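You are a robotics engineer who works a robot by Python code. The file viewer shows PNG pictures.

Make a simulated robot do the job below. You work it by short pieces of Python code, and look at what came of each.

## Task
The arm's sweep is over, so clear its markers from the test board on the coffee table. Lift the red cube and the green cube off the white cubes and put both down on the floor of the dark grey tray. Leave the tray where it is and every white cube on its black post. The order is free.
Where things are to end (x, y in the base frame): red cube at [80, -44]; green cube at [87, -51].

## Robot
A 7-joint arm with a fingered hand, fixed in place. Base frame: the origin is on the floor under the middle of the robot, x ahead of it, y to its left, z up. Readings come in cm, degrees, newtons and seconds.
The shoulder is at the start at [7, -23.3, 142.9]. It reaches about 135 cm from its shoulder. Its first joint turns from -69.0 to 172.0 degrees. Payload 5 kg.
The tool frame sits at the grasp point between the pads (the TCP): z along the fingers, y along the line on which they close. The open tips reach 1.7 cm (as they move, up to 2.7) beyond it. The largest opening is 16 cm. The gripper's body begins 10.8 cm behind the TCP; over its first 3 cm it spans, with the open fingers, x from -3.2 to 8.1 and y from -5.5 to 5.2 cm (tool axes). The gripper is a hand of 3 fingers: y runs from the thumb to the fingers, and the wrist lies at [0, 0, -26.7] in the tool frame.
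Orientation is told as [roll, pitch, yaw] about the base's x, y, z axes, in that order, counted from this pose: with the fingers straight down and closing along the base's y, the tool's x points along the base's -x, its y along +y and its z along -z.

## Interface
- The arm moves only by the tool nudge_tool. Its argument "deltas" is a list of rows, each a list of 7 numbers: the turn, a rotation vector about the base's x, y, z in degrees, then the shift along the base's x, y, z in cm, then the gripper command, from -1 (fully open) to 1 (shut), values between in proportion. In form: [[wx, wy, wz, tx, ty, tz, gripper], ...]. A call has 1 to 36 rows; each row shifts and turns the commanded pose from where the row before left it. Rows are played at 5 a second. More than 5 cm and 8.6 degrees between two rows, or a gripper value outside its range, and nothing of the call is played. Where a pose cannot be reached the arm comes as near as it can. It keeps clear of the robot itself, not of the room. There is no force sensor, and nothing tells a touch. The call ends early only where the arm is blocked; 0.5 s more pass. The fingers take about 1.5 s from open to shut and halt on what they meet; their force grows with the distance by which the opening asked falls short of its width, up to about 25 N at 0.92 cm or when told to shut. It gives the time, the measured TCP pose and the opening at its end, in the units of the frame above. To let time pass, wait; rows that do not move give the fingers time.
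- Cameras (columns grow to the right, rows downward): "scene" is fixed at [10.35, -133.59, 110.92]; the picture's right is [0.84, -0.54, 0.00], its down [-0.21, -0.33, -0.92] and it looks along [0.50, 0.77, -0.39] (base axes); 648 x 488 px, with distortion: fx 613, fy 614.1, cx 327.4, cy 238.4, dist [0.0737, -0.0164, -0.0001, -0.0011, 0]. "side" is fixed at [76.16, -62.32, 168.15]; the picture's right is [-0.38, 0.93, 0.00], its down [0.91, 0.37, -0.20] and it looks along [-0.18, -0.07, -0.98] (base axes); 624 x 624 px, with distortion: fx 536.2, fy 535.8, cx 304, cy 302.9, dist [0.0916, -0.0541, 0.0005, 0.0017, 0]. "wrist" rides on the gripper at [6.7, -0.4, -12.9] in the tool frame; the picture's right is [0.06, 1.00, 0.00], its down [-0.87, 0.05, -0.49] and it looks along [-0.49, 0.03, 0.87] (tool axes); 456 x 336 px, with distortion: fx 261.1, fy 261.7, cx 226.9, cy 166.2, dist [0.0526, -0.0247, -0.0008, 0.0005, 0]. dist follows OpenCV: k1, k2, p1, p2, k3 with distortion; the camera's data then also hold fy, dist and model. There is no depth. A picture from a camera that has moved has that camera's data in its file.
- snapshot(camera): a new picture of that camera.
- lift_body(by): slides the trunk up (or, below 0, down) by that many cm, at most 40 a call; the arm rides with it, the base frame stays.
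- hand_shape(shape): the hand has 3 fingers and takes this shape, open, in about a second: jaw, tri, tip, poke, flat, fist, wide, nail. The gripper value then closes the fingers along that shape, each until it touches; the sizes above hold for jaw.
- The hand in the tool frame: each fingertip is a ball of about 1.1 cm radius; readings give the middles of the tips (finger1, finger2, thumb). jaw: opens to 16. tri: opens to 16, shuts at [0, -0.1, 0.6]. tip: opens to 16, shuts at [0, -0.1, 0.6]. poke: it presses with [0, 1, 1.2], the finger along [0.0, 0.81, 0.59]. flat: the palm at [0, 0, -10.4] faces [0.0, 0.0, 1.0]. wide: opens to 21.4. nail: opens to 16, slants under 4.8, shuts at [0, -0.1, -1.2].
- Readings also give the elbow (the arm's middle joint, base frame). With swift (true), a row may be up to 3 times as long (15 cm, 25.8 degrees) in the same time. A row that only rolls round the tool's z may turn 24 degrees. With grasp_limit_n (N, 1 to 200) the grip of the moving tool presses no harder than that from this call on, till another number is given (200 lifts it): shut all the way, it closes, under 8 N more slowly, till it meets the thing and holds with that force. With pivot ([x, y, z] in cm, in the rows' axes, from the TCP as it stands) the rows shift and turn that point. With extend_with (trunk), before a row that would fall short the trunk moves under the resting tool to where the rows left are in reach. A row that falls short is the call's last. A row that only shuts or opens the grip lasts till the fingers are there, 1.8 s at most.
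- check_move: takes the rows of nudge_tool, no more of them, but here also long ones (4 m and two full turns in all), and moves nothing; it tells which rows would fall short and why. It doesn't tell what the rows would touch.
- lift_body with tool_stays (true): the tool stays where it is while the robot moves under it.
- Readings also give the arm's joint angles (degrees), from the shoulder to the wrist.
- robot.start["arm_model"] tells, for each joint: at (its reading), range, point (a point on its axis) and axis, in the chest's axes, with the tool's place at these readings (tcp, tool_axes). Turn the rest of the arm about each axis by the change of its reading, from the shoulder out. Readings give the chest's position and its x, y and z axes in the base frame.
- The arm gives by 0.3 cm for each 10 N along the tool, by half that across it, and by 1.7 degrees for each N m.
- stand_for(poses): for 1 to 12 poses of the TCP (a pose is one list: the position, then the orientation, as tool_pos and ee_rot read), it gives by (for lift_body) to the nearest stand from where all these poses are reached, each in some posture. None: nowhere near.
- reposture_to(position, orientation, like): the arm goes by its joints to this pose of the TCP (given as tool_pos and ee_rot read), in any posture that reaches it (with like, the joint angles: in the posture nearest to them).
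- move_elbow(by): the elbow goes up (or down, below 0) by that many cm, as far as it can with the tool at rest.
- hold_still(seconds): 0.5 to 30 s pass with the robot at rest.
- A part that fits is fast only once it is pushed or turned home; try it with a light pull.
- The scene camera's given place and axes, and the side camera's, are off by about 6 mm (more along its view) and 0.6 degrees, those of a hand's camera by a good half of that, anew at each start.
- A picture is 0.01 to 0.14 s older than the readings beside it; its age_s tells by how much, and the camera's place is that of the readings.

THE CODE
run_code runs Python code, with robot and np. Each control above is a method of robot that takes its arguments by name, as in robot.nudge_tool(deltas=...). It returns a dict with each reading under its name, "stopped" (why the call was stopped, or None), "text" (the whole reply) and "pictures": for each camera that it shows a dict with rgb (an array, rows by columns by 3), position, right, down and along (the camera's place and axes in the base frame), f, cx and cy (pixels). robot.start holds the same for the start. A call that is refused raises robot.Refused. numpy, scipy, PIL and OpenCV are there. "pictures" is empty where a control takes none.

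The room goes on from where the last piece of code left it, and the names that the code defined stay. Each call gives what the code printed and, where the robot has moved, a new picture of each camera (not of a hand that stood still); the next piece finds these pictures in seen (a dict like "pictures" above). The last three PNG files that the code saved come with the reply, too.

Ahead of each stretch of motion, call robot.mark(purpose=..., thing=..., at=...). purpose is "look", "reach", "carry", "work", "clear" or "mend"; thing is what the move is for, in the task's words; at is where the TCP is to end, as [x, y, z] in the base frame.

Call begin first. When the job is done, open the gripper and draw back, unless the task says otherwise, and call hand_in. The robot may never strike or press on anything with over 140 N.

Request:
begin()

```text
The code runs in /workdir/runs/start0.
time_s: 0.0
tool_pos: [46.0, -64.3, 87.27]
ee_rot: [0.0, 0.1, -0.1]
grip_width: 15.99
shape: jaw
fingertips: [[1.49, 8.89, 0.71], [-1.51, 9.01, 0.7], [0.05, -9.21, 0.47]]
joint angles: [-26.6, 91.6, -0.8, 114.9, -64.3, -10.2, 23.0]
elbow: [11.26, -79.59, 142.64]
trunk travel left (down, up): [-81.9, 12.1]
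chest position: [0.33, -1.01, 142.83]
chest axes: [[1.0, 0.0004, -0.002], [-0.0004, 1.0, 0.0064], [0.002, -0.0064, 1.0]]
at 0 s; pictures: scene, wrist, side
```

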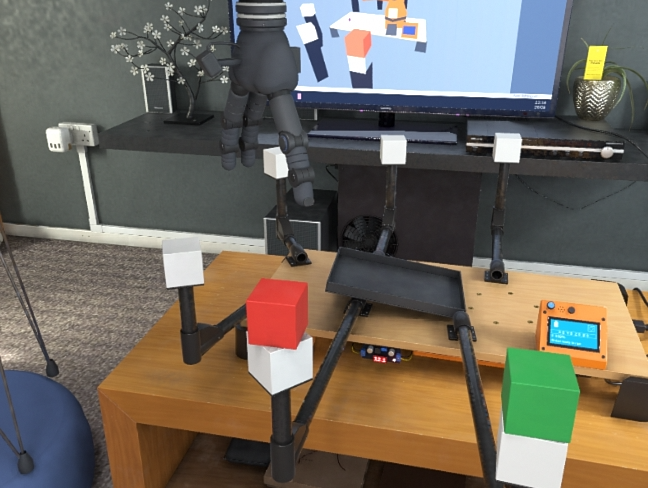

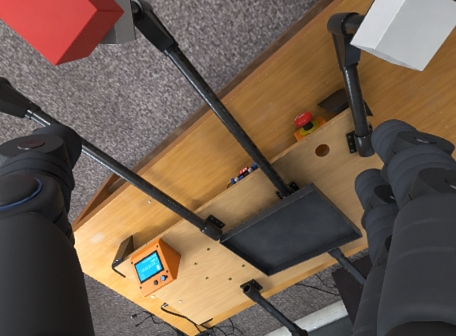

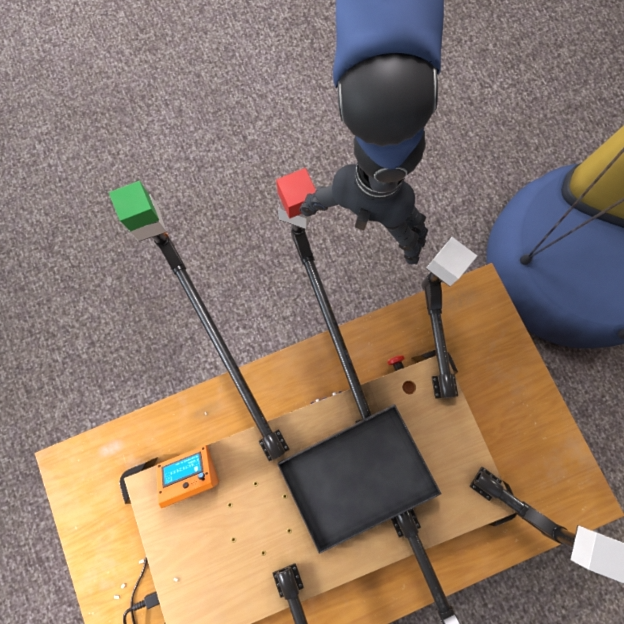

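```python
from PIL import Image
import cv2, json
S=robot.start
print(S.keys())
print(S['text'])
print(S['arm_model'])
for k,p in S['pictures'].items():
    print(k,{a:b for a,b in p.items() if a!='rgb'})
    Image.fromarray(p['rgb']).save(f'{k}0.png')
def crop(p,x0,y0,x1,y1,s,name,grid=10):
    im=cv2.resize(p['rgb'][y0:y1,x0:x1],None,fx=s,fy=s,interpolation=cv2.INTER_CUBIC).copy()
    for x in range((x0+grid-1)//grid*grid,x1,grid):
        X=int((x-x0+.5)*s); cv2.line(im,(X,0),(X,8),(255,255,0),1); cv2.putText(im,str(x),(X-10,20),0,.35,(255,255,0),1)
    for y in range((y0+grid-1)//grid*grid,y1,grid):
        Y=int((y-y0+.5)*s); cv2.line(im,(0,Y),(8,Y),(255,255,0),1); cv2.putText(im,str(y),(10,Y+4),0,.35,(255,255,0),1)
    Image.fromarray(im).save(name)
P=S['pictures']
crop(P['scene'],220,260,340,410,7,'a.png')
crop(P['scene'],480,335,600,488,7,'b.png')
crop(P['side'],90,150,340,260,5,'c.png')
```

```text
dict_keys(['stopped', 'text', 'time_s', 'tool_pos', 'ee_rot', 'grip_width', 'shape', 'fingertips', 'joint angles', 'elbow', 'trunk travel left (down, up)', 'chest position', 'chest axes', 'pictures', 'arm_model'])
time_s: 0.0
tool_pos: [46.0, -64.3, 87.27]
ee_rot: [0.0, 0.1, -0.1]
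grip_width: 15.99
shape: jaw
fingertips: [[1.49, 8.89, 0.71], [-1.51, 9.01, 0.7], [0.05, -9.21, 0.47]]
joint angles: [-26.6, 91.6, -0.8, 114.9, -64.3, -10.2, 23.0]
elbow: [11.26, -79.59, 142.64]
trunk travel left (down, up): [-81.9, 12.1]
chest position: [0.33, -1.01, 142.83]
chest axes: [[1.0, 0.0004, -0.002], [-0.0004, 1.0, 0.0064], [0.002, -0.0064, 1.0]]
{'at': [-26.65, 91.59, -0.78, 114.94, -64.31, -10.2, 23.04], 'range': [[-66.0, 170.0], [-23.0, 147.0], [-147.0, 147.0], [2.0, 144.0], [-84.0, 84.0], [-115.0, 115.0], [-172.0, 172.0]], 'point': [[6.71, -13.62, 0.16], [6.71, -22.41, 0.21], [6.92, -39.25, 0.74], [10.75, -78.55, 0.24], [46.16, -64.23, -18.59], [45.54, -62.8, -27.88], [45.56, -62.87, -33.38]], 'axis': [[0.0, -1.0, 0.0064], [-0.8947, 0.0029, 0.4466], [0.0124, -0.9994, 0.0313], [0.4586, 0.0335, 0.888], [0.3859, -0.9077, -0.1651], [0.9202, 0.3915, -0.0018], [0.0032, -0.012, -0.9999]], 'slides': [False, False, False, False, False, False, False], 'tcp': [45.62, -63.12, -54.55], 'tool_axes': [[-1.0, -0.0001, -0.0032], [-0.0001, 0.9999, -0.012], [0.0032, -0.012, -0.9999]]}
scene {'position': array([  10.35, -133.59,  110.92]), 'right': array([ 0.8417, -0.54  ,  0.    ]), 'down': array([-0.2117, -0.33  , -0.9199]), 'along': array([ 0.4968,  0.7743, -0.392 ]), 'f': 613.0, 'cx': 327.4, 'cy': 238.4, 'fy': 614.1, 'dist': array([ 0.0737, -0.0164, -0.0001, -0.0011,  0.    ]), 'model': 'radial', 'age_s': 0.09}
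wrist {'position': array([ 39.38, -64.61, 100.3 ]), 'right': array([-6.26e-02,  9.98e-01,  8.00e-04]), 'down': array([0.8699, 0.0542, 0.4902]), 'along': array([ 0.4892,  0.0314, -0.8715]), 'f': 261.1, 'cx': 226.9, 'cy': 166.2, 'fy': 261.7, 'dist': array([ 0.0526, -0.0247, -0.0008,  0.0005,  0.    ]), 'model': 'radial', 'age_s': 0.037}
side {'position': array([ 76.16, -62.32, 168.15]), 'right': array([-0.3763,  0.9265,  0.    ]), 'down': array([ 0.9085,  0.369 , -0.1961]), 'along': array([-0.1817, -0.0738, -0.9806]), 'f': 536.2, 'cx': 304.0, 'cy': 302.9, 'fy': 535.8, 'dist': array([ 0.0916, -0.0541,  0.0005,  0.0017,  0.    ]), 'model': 'radial', 'age_s': 0.059}
at 0 s; pictures: a.png, b.png, c.png
```

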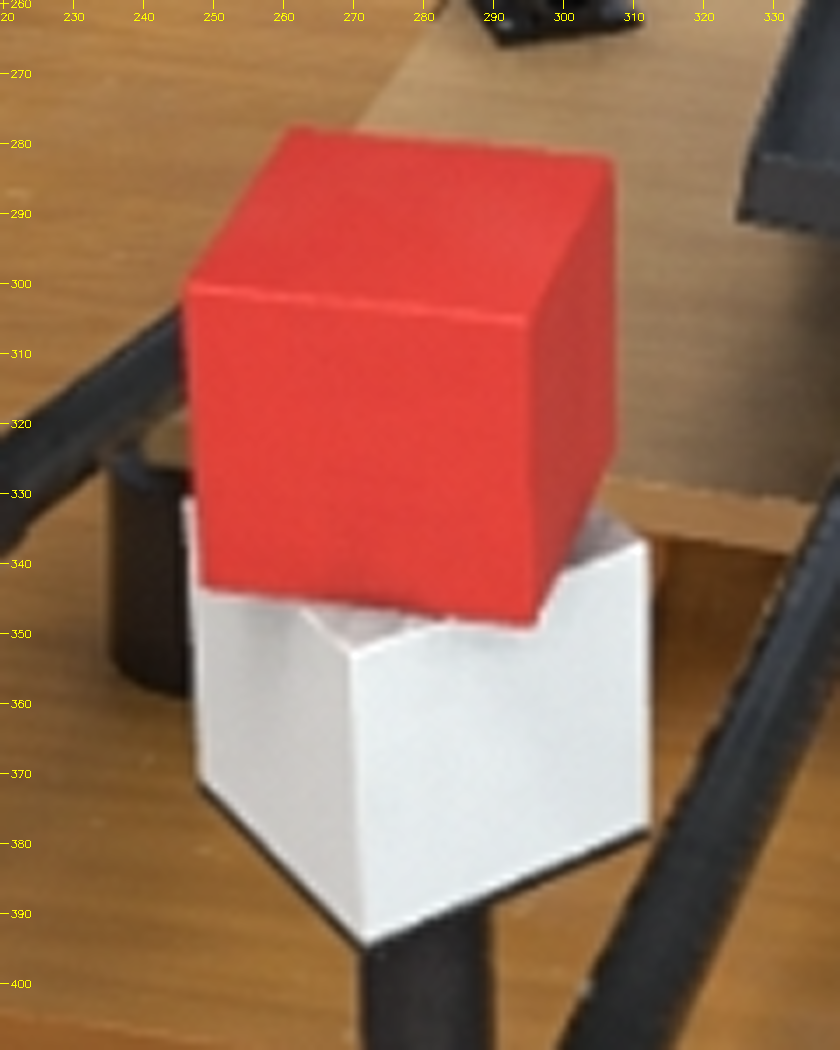

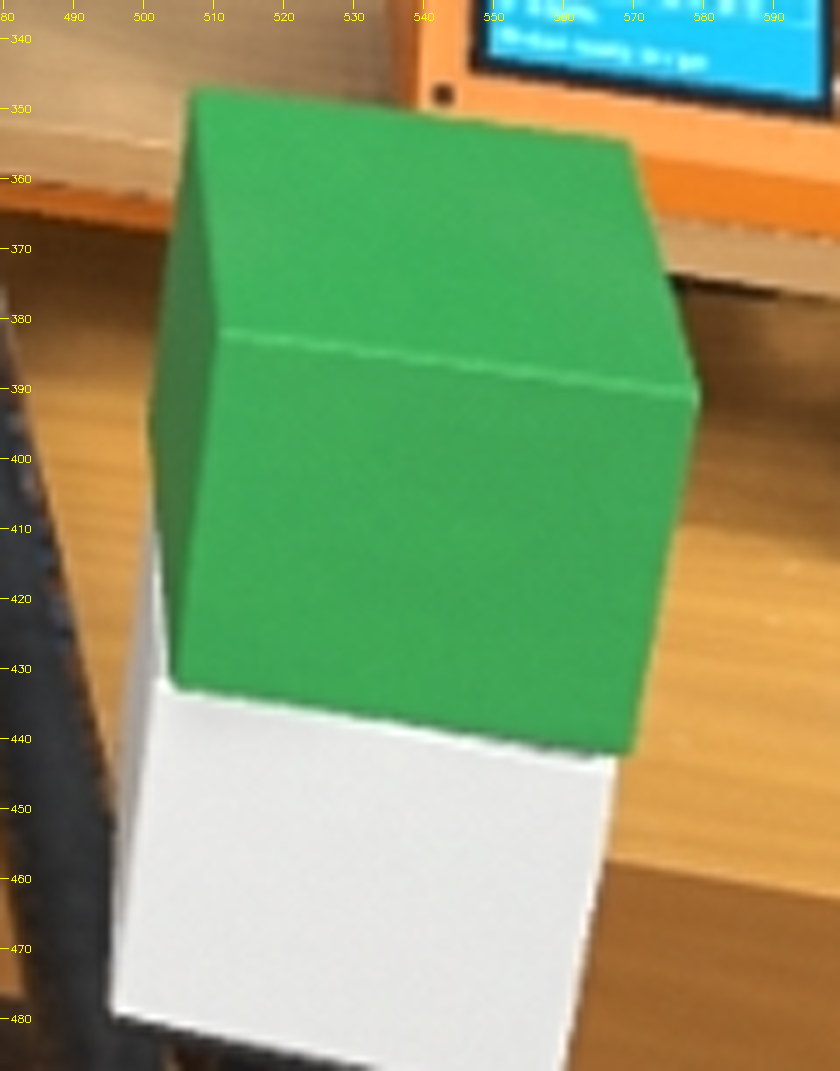

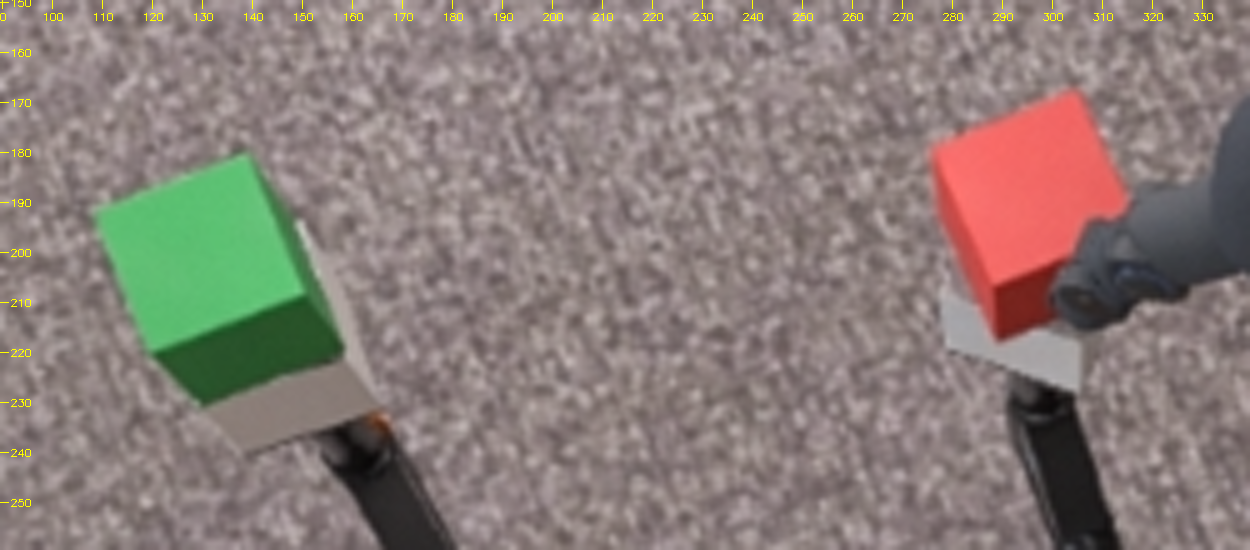

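```python
crop(P['scene'],310,230,490,340,6,'a.png')
crop(P['side'],260,390,460,570,5,'b.png')
crop(P['wrist'],0,0,456,336,2,'c.png',grid=20)
```

```text
at 0 s; pictures: a.png, b.png, c.png
```

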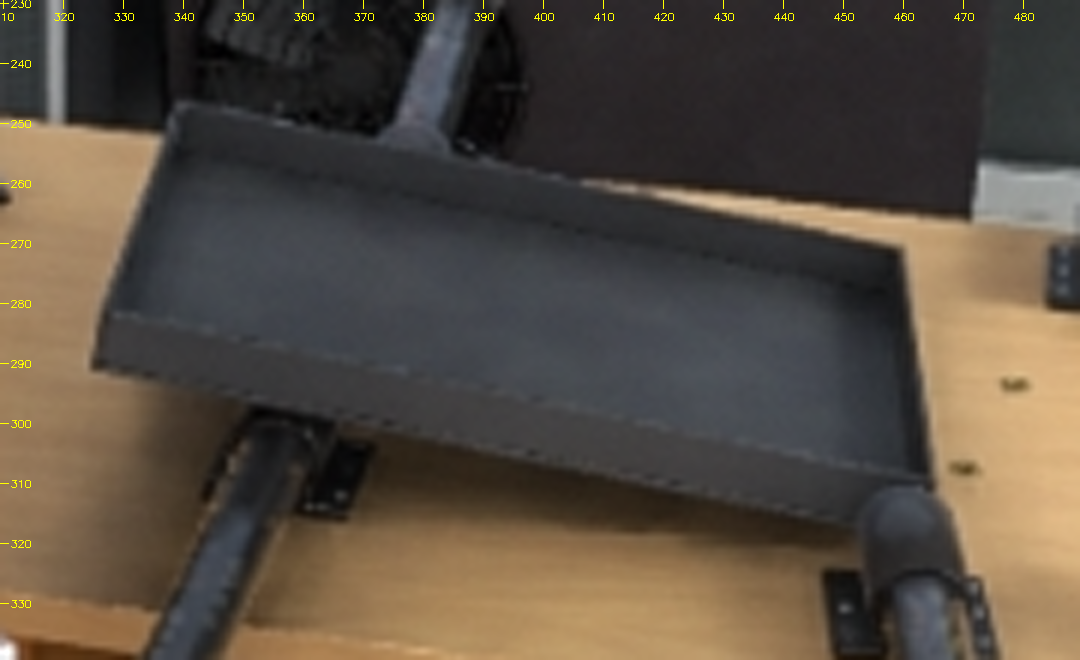

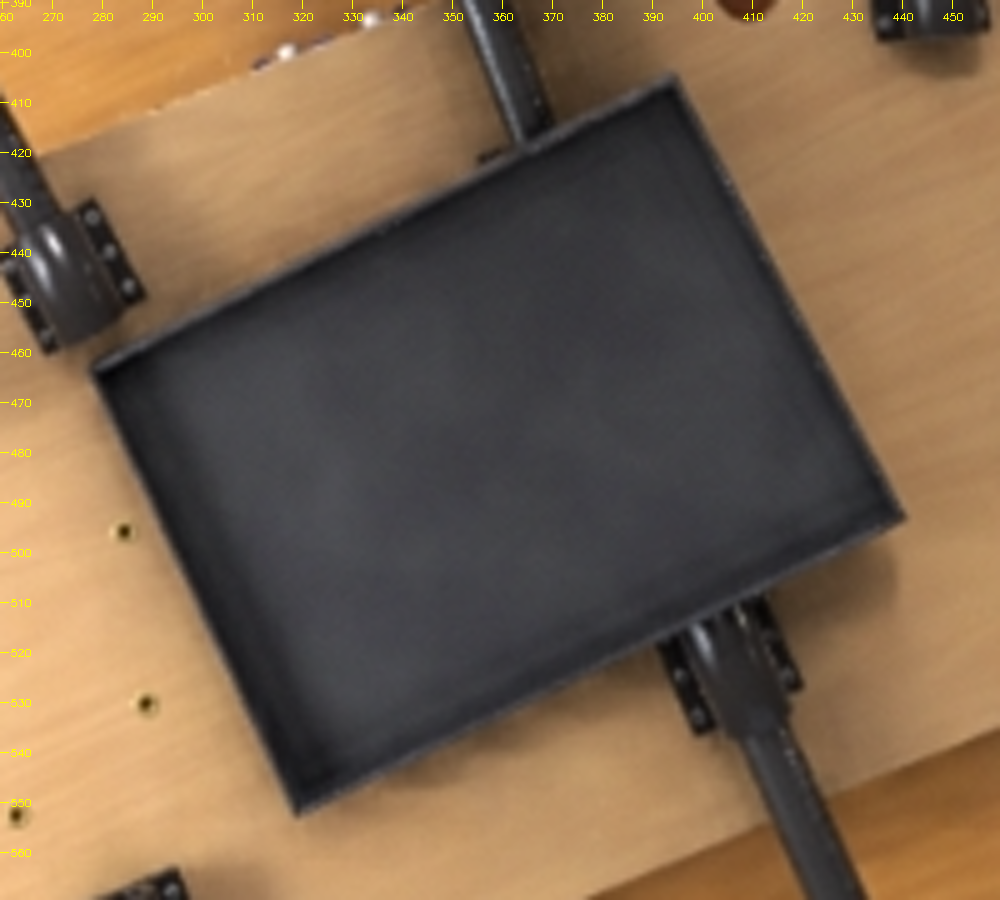

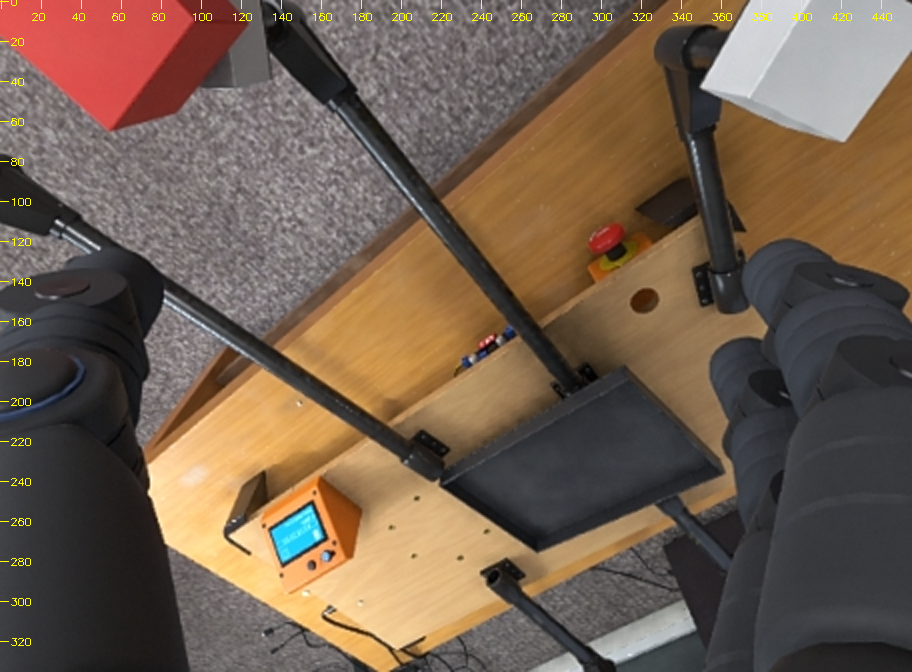

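```python
from scipy.optimize import least_squares
from scipy.spatial.transform import Rotation as R
def K(p): return np.array([[p['f'],0,p['cx']],[0,p['fy'],p['cy']],[0,0,1.]])
def Rm(p): return np.array([p['right'],p['down'],p['along']])
def proj(p,X,d=np.zeros(6)):
    X=np.atleast_2d(np.array(X,float))
    Rc=Rm(p)@R.from_rotvec(np.radians(d[3:])).as_matrix().T
    c=(X-p['position']-d[:3])@Rc.T
    return cv2.projectPoints(c,np.zeros(3),np.zeros(3),K(p),np.array(p['dist'],float))[0][:,0]
def ray(p,uv):
    n=cv2.undistortPoints(np.array([[uv]],float),K(p),np.array(p['dist'],float))[0,0]
    v=Rm(p).T@np.array([n[0],n[1],1]); return v/np.linalg.norm(v)
def tri(obs):
    A=np.zeros((3,3));b=np.zeros(3)
    for p,uv in obs:
        v=ray(p,uv);M=np.eye(3)-np.outer(v,v);A+=M;b+=M@p['position']
    X=np.linalg.solve(A,b)
    return X,[np.round(proj(p,X)[0]-uv,1) for p,uv in obs]
def c(X,Y,x0,y0,s): return (X/s+x0-.5,Y/s+y0-.5)
sr=lambda X,Y:(P['scene'],c(X,Y,220,260,7))
sg=lambda X,Y:(P['scene'],c(X,Y,480,335,7))
st=lambda X,Y:(P['scene'],c(X,Y,310,230,6))
dc=lambda X,Y:(P['side'],c(X,Y,90,150,5))
dt=lambda X,Y:(P['side'],c(X,Y,260,390,5))
w=lambda X,Y:(P['wrist'],c(X,Y,0,0,2))
pts={'rA':[sr(186,285),dc(1078,89)],'rD':[sr(529,318),dc(931,152)],'rC':[sr(613,159),dc(994,286),w(110,130)],'rCb':[sr(616,452),dc(999,342),w(177,112)],
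'gA':[sg(219,331),dc(248,153)],'gB':[sg(191,88),dc(307,293)],'gC':[sg(631,142),dc(153,351)],'gD':[sg(701,395),dc(94,214)],
'gBb':[sg(147,420),dc(346,354)],
't1':[st(108,312),dt(675,72),w(625,367)],'t2':[st(177,101),dt(906,517),w(724,471)],'t3':[st(904,247),dt(297,816),w(538,551)],'t4':[st(932,476),dt(90,371),w(439,482)]}
for k,o in pts.items():
    X,e=tri(o);print(k,X.round(2),e)
crop(P['wrist'],0,0,150,80,7,'a.png')
crop(P['wrist'],200,170,380,290,6,'b.png')
crop(P['wrist'],320,0,456,90,7,'c.png')
```

```text
rA [ 35.72 -78.13  77.58] [array([4.3, 1. ]), array([ 2.1, -1.7])]
rD [ 39.87 -82.04  77.56] [array([5.2, 0.9]), array([ 2.7, -1.9])]
rC [ 43.71 -78.11  77.61] [array([4.4, 0.8]), array([ 2.2, -2.2]), array([1.5, 0.8])]
rCb [ 43.69 -78.07  71.89] [array([4.2, 0.8]), array([ 2.1, -2. ]), array([0.9, 0.7])]
gA [  49.32 -104.34   77.59] [array([7.7, 0.2]), array([ 3.6, -1. ])]
gB [  53.31 -100.24   77.56] [array([6.7, 0.1]), array([ 3.4, -1. ])]
gC [  57.37 -104.26   77.56] [array([ 6.8, -0.2]), array([ 3.5, -0.7])]
gD [  53.5  -108.3    77.53] [array([ 8.4, -0. ]), array([ 3.9, -0.7])]
gBb [  53.46 -100.22   71.88] [array([7.5, 0.3]), array([ 3.8, -1.2])]
t1 [ 67.3  -45.62  56.72] [array([2.2, 2.7]), array([ 2.1, -2.8]), array([1.2, 3.1])]
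t2 [ 79.96 -31.41  56.14] [array([3.9, 0.9]), array([ 2.2, -2.3]), array([1.8, 0.2])]
t3 [ 99.79 -49.02  52.26] [array([4.2, 0.7]), array([ 2.6, -2.8]), array([1.4, 0.7])]
t4 [ 87.23 -63.1   53.27] [array([4.7, 1.7]), array([ 2.7, -3.3]), array([1.7, 1.7])]
at 0 s; pictures: a.png, b.png, c.png
```

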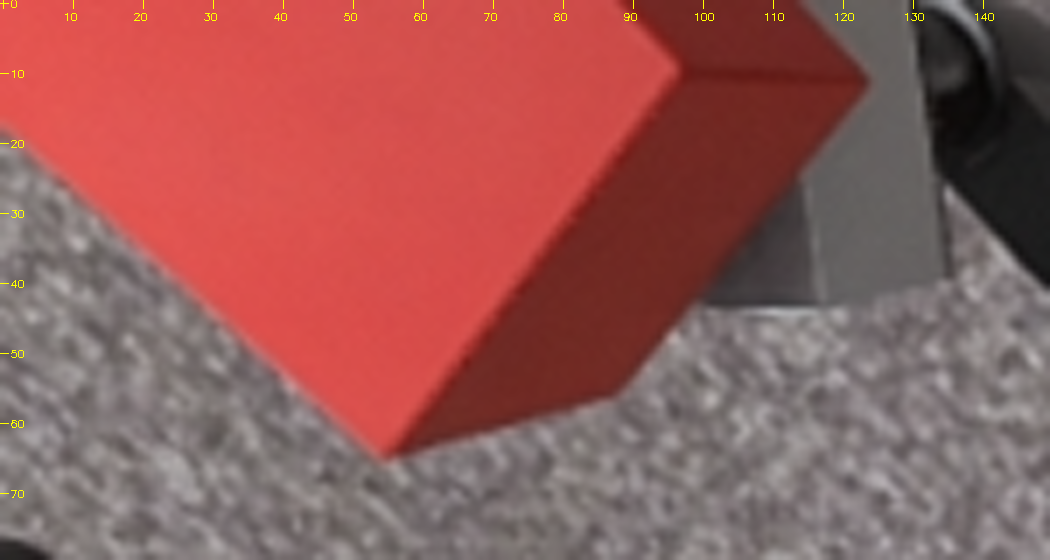

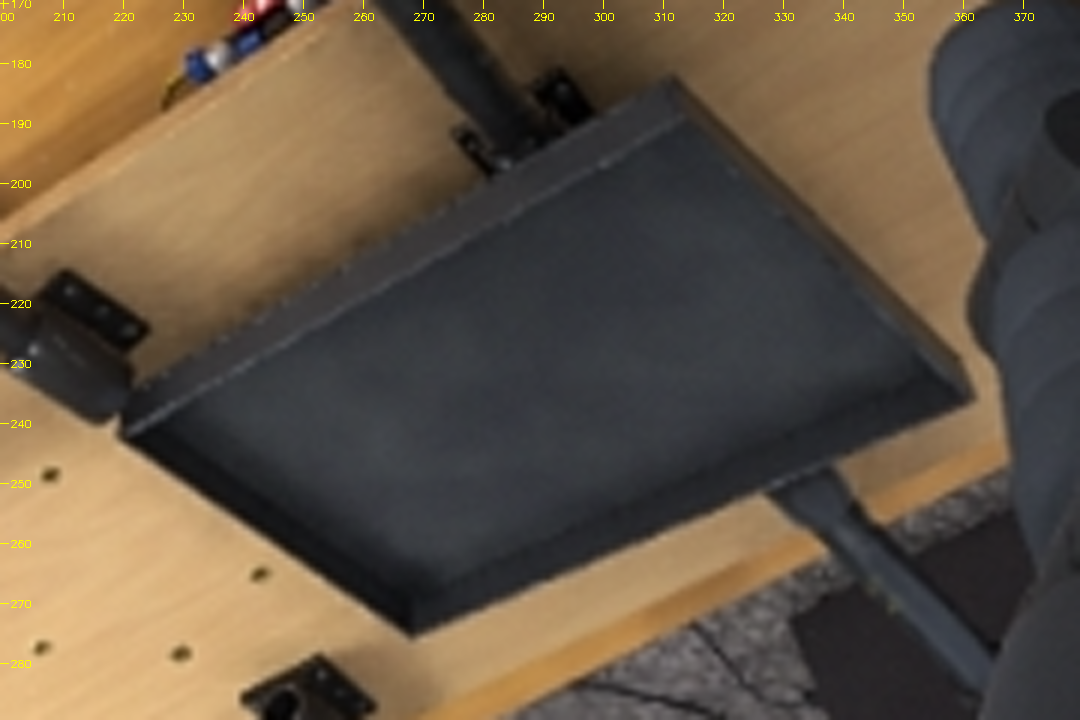

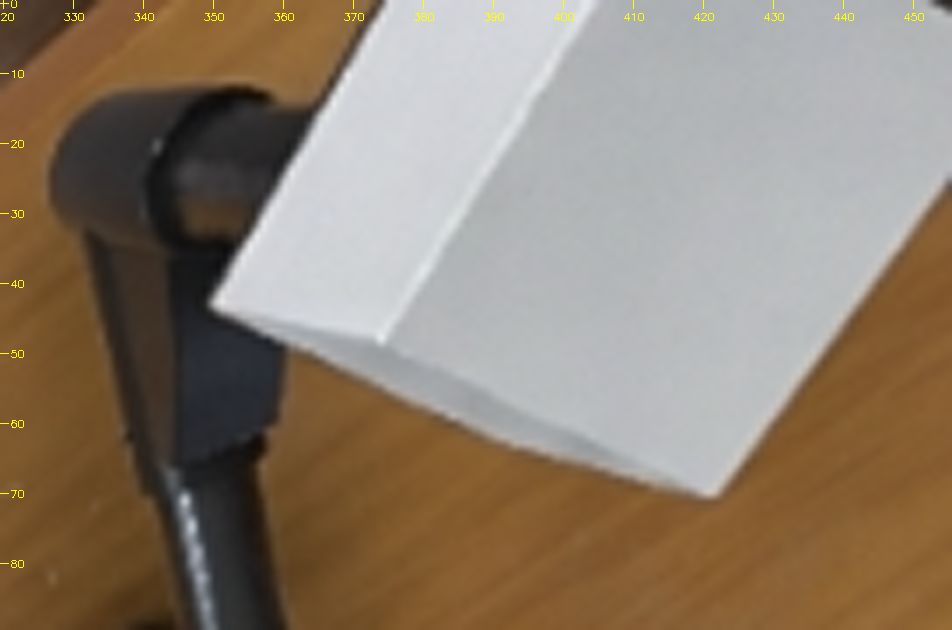

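```python
wr=lambda X,Y:(P['wrist'],c(X,Y,0,0,7))
wt=lambda X,Y:(P['wrist'],c(X,Y,200,170,6))
pts={'rA':[sr(186,285),dc(1078,89)],'rD':[sr(529,318),dc(931,152)],'rC':[sr(613,159),dc(994,286),wr(384,462)],'rCb':[sr(616,452),dc(999,342),wr(620,396)],
'rB':[sr(290,126),wr(683,72)],
'gA':[sg(219,331),dc(248,153)],'gB':[sg(191,88),dc(307,293)],'gC':[sg(631,142),dc(153,351)],'gD':[sg(701,395),dc(94,214)],
'gBb':[sg(147,420),dc(346,354)],
't1':[st(108,312),dt(675,72),wt(688,113)],'t2':[st(177,101),dt(906,517),wt(975,399)],'t3':[st(904,247),dt(297,816),wt(413,638)],'t4':[st(932,476),dt(90,371),wt(117,433)],
't1b':[st(92,368),wt(672,73)],
'h1':[st(963,468),dt(124,531),wt(51,475)][1:],'h2':[dt(147,704),wt(260,574)],'h3':[dt(17,816),wt(181,654)]}
print(tri([st(963,468),dt(124,531)]),tri([st(1014,384),dt(147,704)]))
for k in ['h1','h2','h3']: print(k,tri(pts[k]))
crop(P['side'],200,460,320,580,7,'a.png')
crop(P['scene'],440,260,560,340,7,'b.png')
crop(P['wrist'],170,220,270,300,8,'c.png')
```

```text
(array([ 92.96998138, -59.05828183,  50.23187401]), [array([4.5, 0.1]), array([ 3.9, -1.8])]) (array([ 98.72109401, -55.6759265 ,  50.20008113]), [array([4.3, 0. ]), array([ 3.8, -1.8])])
h1 (array([ 93.41874149, -62.96391838,  49.99701627]), [array([-14.3,  -7.4]), array([12.3,  1.4])])
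h2 (array([ 99.48303897, -56.26901927,  49.45085185]), [array([-0.2, -0.1]), array([0.1, 0. ])])
h3 (array([105.3360973 , -59.58104579,  49.40886881]), [array([-0.2, -0.1]), array([0.2, 0. ])])
at 0 s; pictures: a.png, b.png, c.png
```

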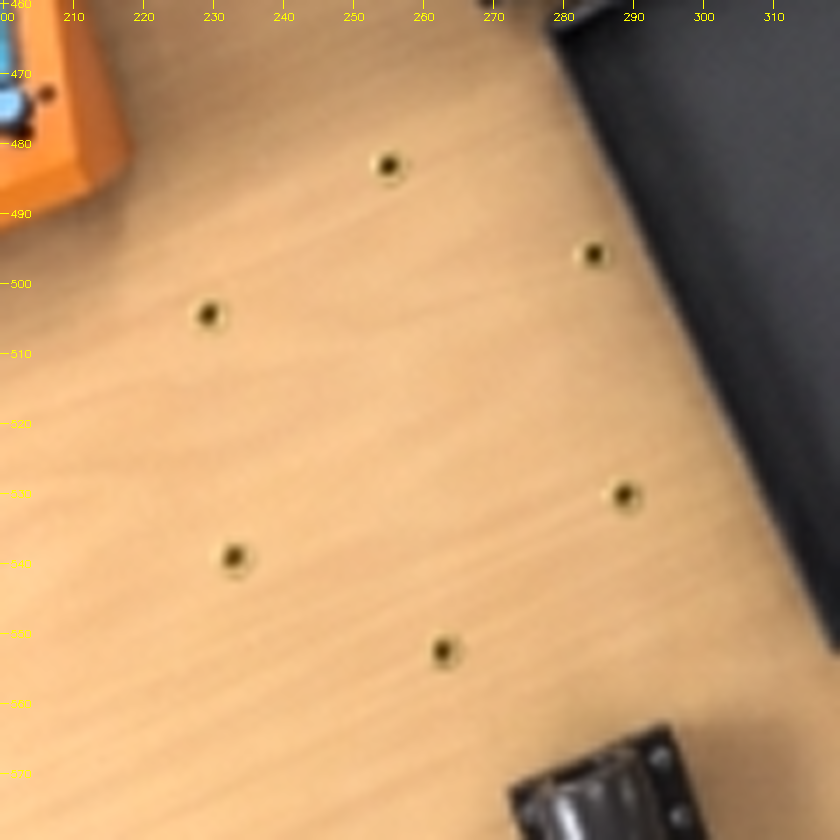

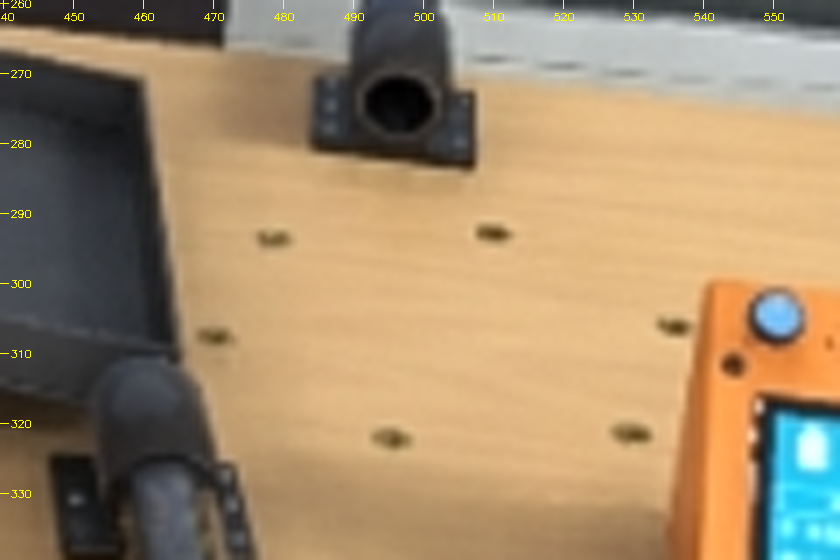

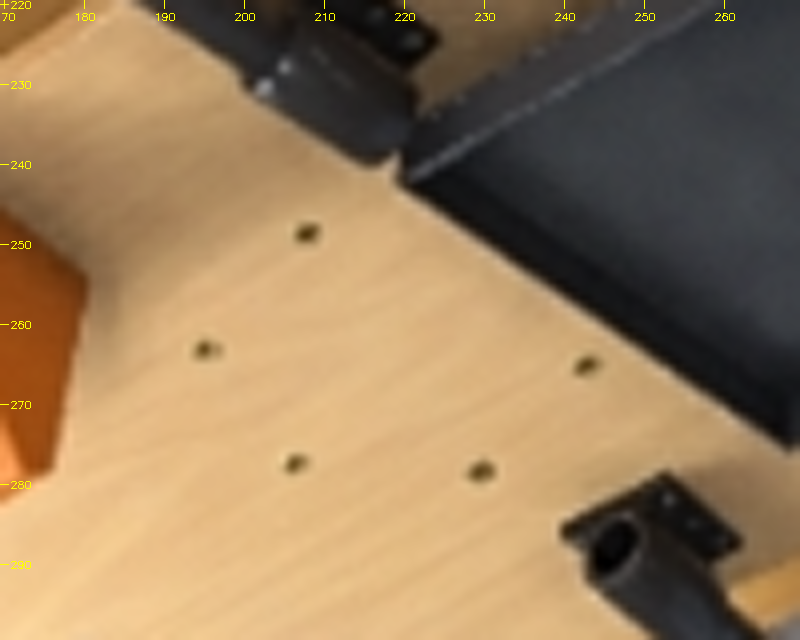

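```python
dh=lambda X,Y:(P['side'],c(X,Y,200,460,7))
sh=lambda X,Y:(P['scene'],c(X,Y,440,260,7))
wh=lambda X,Y:(P['wrist'],c(X,Y,170,220,8))
pts.update({'h1':[dh(593,254),sh(215,336)],'h2':[dh(624,495),sh(274,238),wh(587,365)],'h3':[dh(443,651),sh(493,233),wh(482,471)],
'h4':[dh(234,557),sh(675,326),wh(296,463)],'h5':[dh(209,314),sh(631,433),wh(206,349)],'h6':[dh(389,165),sh(392,438),wh(307,233)]})
def cname(p):
    for k in P:
        if p is P[k]: return k
    return 'wrist'
def proj2(p,X,D):
    n=cname(p); d=D[n].copy()
    if n=='wrist': d=np.r_[Rm(p).T@d[:3],Rm(p).T@d[3:]]
    return proj(p,X,d)
def BA(pts,extra=None):
    names=list(pts); X0=np.array([tri(pts[k])[0] for k in names])
    def unpack(x): return {'scene':x[0:6],'side':x[6:12],'wrist':x[12:18]},dict(zip(names,x[18:].reshape(-1,3)))
    def res(x):
        D,X=unpack(x); r=[]
        for k in names:
            for p,uv in pts[k]: r+=list((proj2(p,X[k],D)[0]-uv)/0.4)
        for n,s in [('scene',1),('side',1),('wrist',.55)]:
            r+=list(D[n][:3]/(.5*s))+list(D[n][3:]/(.45*s))
        hz=np.array([X[f'h{i}'][2] for i in range(1,7)]); r+=list((hz-hz.mean())/.05)
        hz=np.array([X[k][2] for k in ['rA','rB','rC','rD']]); r+=list((hz-hz.mean())/.05)
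        hz=np.array([X[k][2] for k in ['gA','gB','gC','gD']]); r+=list((hz-hz.mean())/.05)
        if extra: r+=extra(D,X)
        return np.array(r)
    s=least_squares(res,np.r_[np.zeros(18),X0.ravel()],loss='soft_l1',f_scale=2)
    D,X=unpack(s.x)
    for n in D: print(n,D[n].round(2))
    for k in names: print(k,X[k].round(2),[list(np.round(proj2(p,X[k],D)[0]-uv,1)) for p,uv in pts[k]])
    return D,X
np.set_printoptions(suppress=True,legacy='1.25') if np.__version__>='2' else np.set_printoptions(suppress=True)
D,X=BA(pts)
for q in 'rg':
    C=np.array([X[q+k] for k in 'ABCD']); e=np.roll(C,-1,0)-C
    print(q,C.mean(0).round(2),np.linalg.norm(e,axis=1).round(2),np.degrees(np.arctan2(e[:,1],e[:,0])).round(1))
T=np.array([X[f't{i}'] for i in (1,2,3,4)]); e=np.roll(T,-1,0)-T
print(T.mean(0),np.linalg.norm(e,axis=1).round(2),np.degrees(np.arctan2(e[:,1],e[:,0])).round(1))
n=np.linalg.svd(T-T.mean(0))[2][2]; n*=np.sign(n[2]); print(n,np.degrees(np.arccos(n[2])))
```

```text
scene [-0.07 -0.13  0.55 -0.14 -0.08 -0.34]
side [ 0.16 -0.02 -0.35  0.14  0.47 -0.23]
wrist [ 0.05 -0.04  0.03 -0.28  0.13 -0.14]
rA [ 35.75 -77.93  77.98] [[-0.1, -0.0], [-0.1, 0.1]]
rD [ 39.85 -81.85  77.97] [[0.3, -0.0], [0.3, -0.3]]
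rC [ 43.77 -77.91  77.98] [[0.0, -0.0], [-0.1, -0.0], [0.0, -0.0]]
rCb [ 43.76 -77.88  72.24] [[-0.1, -0.1], [-0.2, 0.4], [-0.0, -0.1]]
rB [ 39.71 -73.87  77.99] [[-0.0, 0.1], [0.0, 0.0]]
gA [  49.14 -104.24   77.93] [[0.1, 0.1], [0.2, 0.0]]
gB [  53.15 -100.18   77.92] [[-0.1, 0.0], [-0.1, 0.1]]
gC [  57.17 -104.26   77.93] [[-0.3, 0.1], [-0.7, 0.2]]
gD [  53.25 -108.25   77.9 ] [[0.0, -0.1], [0.0, -0.1]]
gBb [  53.23 -100.14   72.25] [[0.3, -0.0], [0.5, -0.2]]
t1 [ 67.46 -45.66  57.61] [[-1.0, -0.1], [0.1, 0.4], [-0.9, 0.1]]
t2 [ 79.86 -31.69  56.76] [[0.2, 0.0], [-0.0, -0.1], [0.2, -0.1]]
t3 [ 99.5  -49.29  52.91] [[-0.2, -0.0], [-0.2, 0.1], [-0.0, -0.0]]
t4 [ 87.08 -63.18  53.9 ] [[0.0, 0.4], [-0.0, -0.3], [0.4, 0.8]]
t1b [ 67.21 -45.47  55.54] [[-0.0, 0.0], [-0.0, 0.0]]
h1 [ 92.64 -59.47  50.8 ] [[0.2, -0.1], [0.2, -0.0]]
h2 [ 98.32 -56.19  50.81] [[0.1, -0.0], [0.1, -0.0], [0.0, -0.0]]
h3 [104.01 -59.43  50.81] [[0.2, -0.0], [0.1, 0.0], [-0.0, 0.0]]
h4 [103.99 -66.01  50.81] [[-0.1, 0.0], [-0.0, 0.1], [0.1, -0.0]]
h5 [ 98.31 -69.28  50.81] [[0.0, -0.0], [0.1, -0.1], [0.0, -0.2]]
h6 [ 92.63 -66.01  50.8 ] [[-0.0, 0.0], [0.0, -0.1], [-0.0, -0.1]]
r [ 39.77 -77.89  77.98] [5.67 5.72 5.56 5.68] [  45.7  -44.9 -134.8  136.3]
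g [  53.18 -104.23   77.92] [5.7  5.73 5.59 5.75] [  45.4  -45.4 -134.4  135.7]
[ 83.4729757  -47.45561468  55.29498639] [18.7  26.65 18.66 26.56] [  48.4  -41.9 -131.8  138.3]
[ 0.13851177 -0.05809731  0.98865524] 8.638665427433398
at 0 s; pictures: none, as the robot has not moved
```

```python
R0=np.diag([-1.,1,-1])
def rot(e): return R.from_euler('xyz',e,degrees=True)
def eul(r): return r.as_euler('xyz',degrees=True)
ax=np.cross([0,0,1],n); tilt=R.from_rotvec(ax/np.linalg.norm(ax)*np.arccos(n[2]))
Rp=tilt*rot([0,0,-41.8]); print(eul(Rp))
poses=[[39.8,-77.9,76.3,0,0,-45],[39.8,-77.9,86,0,0,-45],[53.2,-104.2,76.3,0,0,-45],[53.2,-104.2,86,0,0,-45],[80.3,-44.1,58,*eul(Rp)],[87.3,-51.1,56.5,*eul(Rp)],[87.3,-51.1,72,*eul(Rp)]]
print(robot.stand_for(poses=[list(map(float,p)) for p in poses])['text'])
for p in poses: print(p[:3],robot.stand_for(poses=[list(map(float,p))])['text'])
print(tri([(P['scene'],(184,255)),(P['side'],(452,260))]))
print(tri([(P['scene'],(276,155)),(P['side'],(605,555))]))
def inter(p,uv,z):
    v=ray(p,uv);return p['position']+v*(z-p['position'][2])/v[2]
for uv in [(394,149),(507,147)]: print(inter(P['scene'],uv,75))
q=dict(P['scene']); q['rgb']=np.clip((P['scene']['rgb'].astype(float)-25)*4,0,255).astype(np.uint8)
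crop(q,315,235,475,325,7,'a.png')
q=dict(P['wrist']); q['rgb']=np.clip((P['wrist']['rgb'].astype(float)-15)*4,0,255).astype(np.uint8)
crop(q,210,175,370,285,7,'b.png')
```

```text
[ -2.83810644   8.1624915  -42.00254547]
by: -40.0
[39.8, -77.9, 76.3] by: 0.0
[39.8, -77.9, 86] by: 0.0
[53.2, -104.2, 76.3] by: -30.0
[53.2, -104.2, 86] by: -20.0
[80.3, -44.1, 58] by: -30.0
[87.3, -51.1, 56.5] by: -50.0
[87.3, -51.1, 72] by: -40.0
(array([ 39.49355525, -46.82009578,  70.09623649]), [array([2.6, 0.8]), array([ 1.8, -1.5])])
(array([77.7600584 , -7.80228254, 71.55351988]), [array([4.4, 1.1]), array([ 5.8, -3.5])])
[ 96.38013218 -27.42315148  75.        ]
[118.79686639 -40.17574661  75.        ]
at 0 s; pictures: scene, wrist, side, a.png, b.png
```

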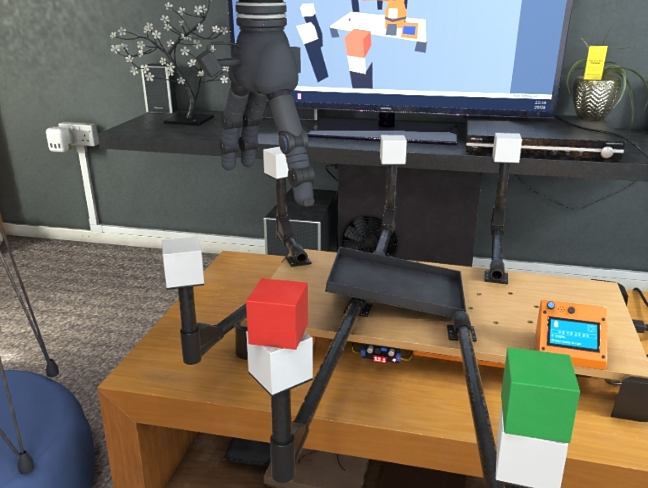

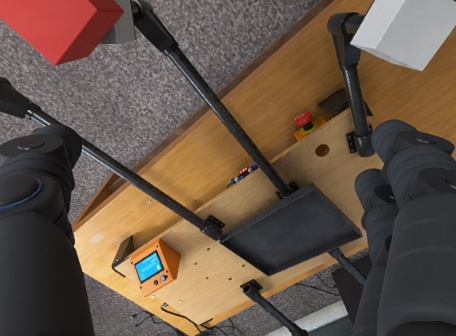

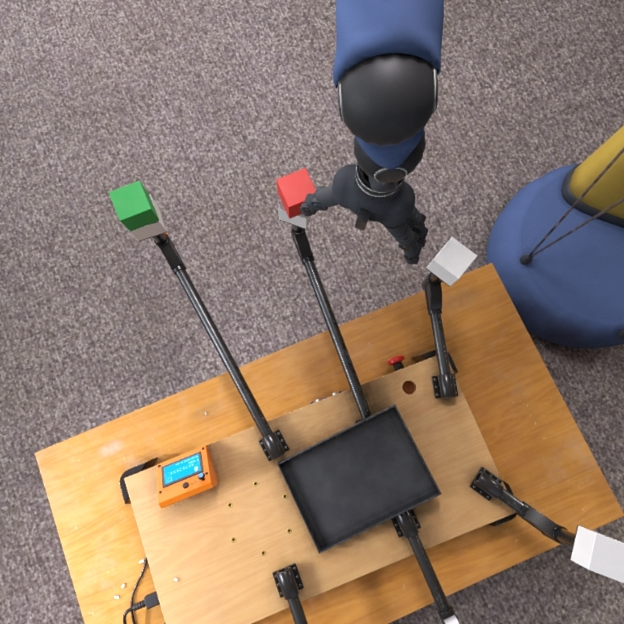

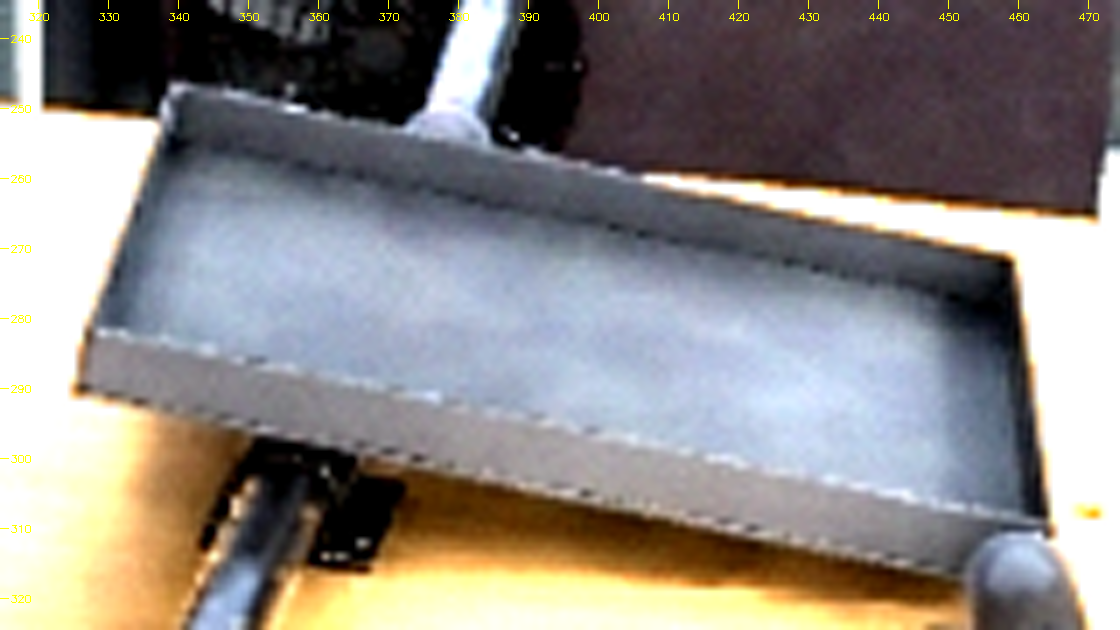

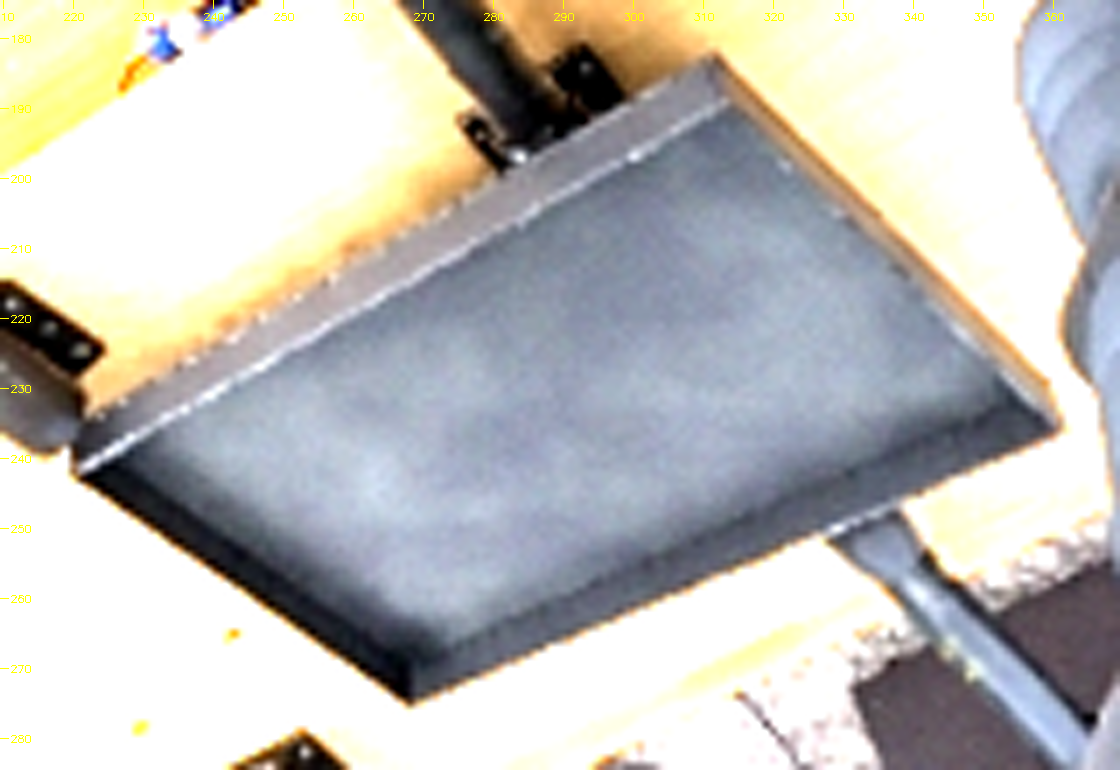

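```python
AM=S['arm_model']; q0=np.array(AM['at']); rng=np.array(AM['range'])
PT=np.array(AM['point']); AX=np.array(AM['axis']); AX/=np.linalg.norm(AX,axis=1)[:,None]
CP=np.array(S['chest position']); CA=np.array(S['chest axes']).T
def fk(q,dz=0):
    Rr=np.eye(3);t=np.zeros(3);js=[]
    for i in range(7):
        js.append(Rr@PT[i]+t)
        Ri=R.from_rotvec(AX[i]*np.radians(q[i]-q0[i])).as_matrix()
        t=Rr@(PT[i]-Ri@PT[i])+t;Rr=Rr@Ri
    f=lambda v:CA@v+CP+[0,0,dz]
    return f(Rr@np.array(AM['tcp'])+t),CA@Rr@np.array(AM['tool_axes']).T,np.array([f(j) for j in js])
print(fk(q0)[0])
def ik(pose,dz,qs):
    Rt=rot(pose[3:]).as_matrix()@R0
    def r(q):
        p,M,_=fk(q,dz)
        mid=rng.mean(1);half=(rng[:,1]-rng[:,0])/2
        return np.r_[(p-pose[:3])*5,np.degrees(R.from_matrix(M@Rt.T).as_rotvec())*3,((q-mid)/half)**3*.5,(q-qs)*.002]
    s=least_squares(r,np.clip(qs,rng[:,0]+1,rng[:,1]-1),bounds=(rng[:,0],rng[:,1]))
    return s.x,np.linalg.norm(s.fun[:6])
for dz in (-35,-40,-45):
    print(dz);q=q0
    for p in [[46,-64.3,87.3,0,0,0]]+poses:
        q,e=ik(np.array(p),dz,q);print(np.round(p[:3]),q.round(0),round(e,2),fk(q,dz)[2][3].round(0))
```

```text
[ 45.866148 -63.762632  87.784792]
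-35
[ 46. -64.  87.] [  8. 126. -21. 123. -60.  24.  31.] 0.0 [  6. -69. 140.]
[ 40. -78.  76.] [ 13. 122. -43. 114. -53.  18.  59.] 0.0 [  3. -73. 135.]
[ 40. -78.  86.] [ 16. 128. -39. 114. -58.  26.  58.] 0.0 [  1. -69. 140.]
[  53. -104.   76.] [-32. 119. -19.  65. -46.  44.  42.] 0.0 [ 24. -73. 128.]
[  53. -104.   86.] [-27. 124. -24.  64. -50.  50.  39.] 0.0 [ 24. -71. 133.]
[ 80. -44.  58.] [-66. 147.  21.  87. -37.  30.  94.] 4.54 [ 52. -53. 124.]
[ 87. -51.  56.] [-66. 147.  15.  79. -30.  34.  92.] 24.88 [ 52. -53. 124.]
[ 87. -51.  72.] [-63. 147.  26.  71. -55.  43.  77.] 0.0 [ 51. -53. 126.]
-40
[ 46. -64.  87.] [ 10. 129. -19. 122. -63.  29.  29.] 0.0 [  5. -68. 137.]
[ 40. -78.  76.] [ 15. 125. -41. 114. -56.  22.  59.] 0.0 [  2. -71. 133.]
[ 40. -78.  86.] [ 17. 131. -37. 113. -60.  30.  57.] 0.0 [ -0. -68. 137.]
[  53. -104.   76.] [-29. 122. -22.  65. -48.  47.  41.] 0.0 [ 24. -72. 126.]
[  53. -104.   86.] [-26. 127. -26.  63. -51.  54.  38.] 0.0 [ 24. -69. 131.]
[ 80. -44.  58.] [-66. 143.  30.  86. -50.  30.  88.] 0.0 [ 50. -56. 119.]
[ 87. -51.  56.] [-66. 147.  19.  76. -38.  38.  87.] 12.18 [ 52. -53. 119.]
[ 87. -51.  72.] [-60. 147.  26.  71. -58.  45.  75.] 0.0 [ 50. -53. 124.]
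-45
[ 46. -64.  87.] [ 11. 132. -17. 120. -65.  34.  28.] 0.0 [  3. -66. 135.]
[ 40. -78.  76.] [ 16. 128. -39. 114. -58.  26.  58.] 0.0 [  1. -69. 130.]
[ 40. -78.  86.] [ 17. 134. -34. 111. -63.  34.  55.] 0.0 [ -1. -66. 134.]
[  53. -104.   76.] [-27. 125. -24.  64. -50.  50.  40.] 0.0 [ 24. -70. 124.]
[  53. -104.   86.] [-25. 130. -28.  61. -52.  58.  37.] 0.0 [ 25. -67. 128.]
[ 80. -44.  58.] [-62. 143.  30.  87. -53.  32.  87.] 0.0 [ 49. -56. 117.]
[ 87. -51.  56.] [-66. 147.  24.  72. -48.  41.  81.] 2.22 [ 52. -53. 114.]
[ 87. -51.  72.] [-57. 147.  28.  70. -64.  46.  71.] 0.01 [ 49. -53. 121.]
at 0 s; pictures: none, as the robot has not moved
```

```python
rs=np.random.default_rng(0)
def margin(q): return np.minimum(q-rng[:,0],rng[:,1]-q).min()
for dz in (-40,-46,-52,-58):
    print(dz)
    for p in [[46,-64.3,87.3,0,0,0],poses[1],poses[3],poses[4],poses[5],[83,-47,72,*eul(Rp)]]:
        best=[]
        for t in range(6):
            q,e=ik(np.array(p),dz,q0+rs.normal(0,30,7)*(t>0))
            best.append((round(e,1),-round(margin(q)),list(q.round(0)),list(fk(q,dz)[2][3].round(0))))
        print(np.round(p[:3]),sorted(best)[0])
```

```text
-40
[ 46. -64.  87.] (0.0, -18, [10.0, 129.0, -19.0, 122.0, -63.0, 29.0, 29.0], [5.0, -68.0, 137.0])
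[ 40. -78.  86.] (0.0, -17, [17.0, 130.0, -36.0, 113.0, -61.0, 30.0, 57.0], [-0.0, -68.0, 137.0])
[  53. -104.   86.] (0.0, -21, [-26.0, 126.0, -24.0, 62.0, -54.0, 53.0, 36.0], [24.0, -70.0, 130.0])
[ 80. -44.  58.] (0.0, -11, [100.0, 46.0, -120.0, 82.0, -73.0, 17.0, 77.0], [48.0, -62.0, 108.0])
[ 87. -51.  56.] (0.0, -11, [97.0, 41.0, -123.0, 63.0, -73.0, 24.0, 64.0], [52.0, -58.0, 107.0])
[ 83 -47  72] (0.0, -4, [-58.0, 143.0, 32.0, 82.0, -61.0, 38.0, 79.0], [48.0, -56.0, 125.0])
-46
[ 46. -64.  87.] (0.0, -15, [12.0, 132.0, -16.0, 120.0, -67.0, 34.0, 27.0], [3.0, -66.0, 133.0])
[ 40. -78.  86.] (0.0, -13, [17.0, 134.0, -34.0, 111.0, -63.0, 35.0, 55.0], [-1.0, -65.0, 134.0])
[  53. -104.   86.] (0.0, -17, [-25.0, 130.0, -27.0, 60.0, -55.0, 59.0, 34.0], [25.0, -67.0, 127.0])
[ 80. -44.  58.] (0.0, -10, [107.0, 46.0, -125.0, 84.0, -74.0, 22.0, 78.0], [47.0, -62.0, 107.0])
[ 87. -51.  56.] (0.0, -8, [103.0, 41.0, -125.0, 65.0, -76.0, 26.0, 64.0], [51.0, -58.0, 104.0])
[ 83 -47  72] (0.0, -8, [121.0, 41.0, -136.0, 79.0, -76.0, 35.0, 72.0], [46.0, -58.0, 118.0])
-52
[ 46. -64.  87.] (0.0, -11, [12.0, 136.0, -14.0, 117.0, -69.0, 40.0, 24.0], [2.0, -63.0, 131.0])
[ 40. -78.  86.] (0.0, -10, [16.0, 137.0, -31.0, 108.0, -67.0, 40.0, 52.0], [-1.0, -63.0, 130.0])
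[  53. -104.   86.] (0.0, -13, [-26.0, 134.0, -31.0, 57.0, -54.0, 65.0, 33.0], [26.0, -65.0, 123.0])
[ 80. -44.  58.] (0.0, -9, [114.0, 45.0, -128.0, 85.0, -75.0, 26.0, 78.0], [46.0, -61.0, 106.0])
[ 87. -51.  56.] (0.0, -9, [110.0, 39.0, -133.0, 67.0, -75.0, 32.0, 65.0], [50.0, -57.0, 104.0])
[ 83 -47  72] (0.0, -6, [126.0, 39.0, -139.0, 78.0, -78.0, 39.0, 70.0], [45.0, -57.0, 115.0])
-58
[ 46. -64.  87.] (0.0, -7, [12.0, 140.0, -12.0, 113.0, -71.0, 46.0, 20.0], [2.0, -60.0, 127.0])
[ 40. -78.  86.] (0.0, -6, [15.0, 141.0, -28.0, 104.0, -70.0, 45.0, 48.0], [-1.0, -60.0, 127.0])
[  53. -104.   86.] (0.0, -9, [-27.0, 138.0, -36.0, 53.0, -51.0, 73.0, 34.0], [28.0, -63.0, 119.0])
[ 80. -44.  58.] (0.0, -8, [120.0, 43.0, -132.0, 85.0, -76.0, 30.0, 77.0], [45.0, -60.0, 104.0])
[ 87. -51.  56.] (0.0, -7, [115.0, 38.0, -136.0, 67.0, -77.0, 35.0, 64.0], [50.0, -56.0, 102.0])
[ 83 -47  72] (0.0, -2, [132.0, 35.0, -145.0, 76.0, -78.0, 45.0, 68.0], [44.0, -54.0, 114.0])
at 0 s; pictures: none, as the robot has not moved
```

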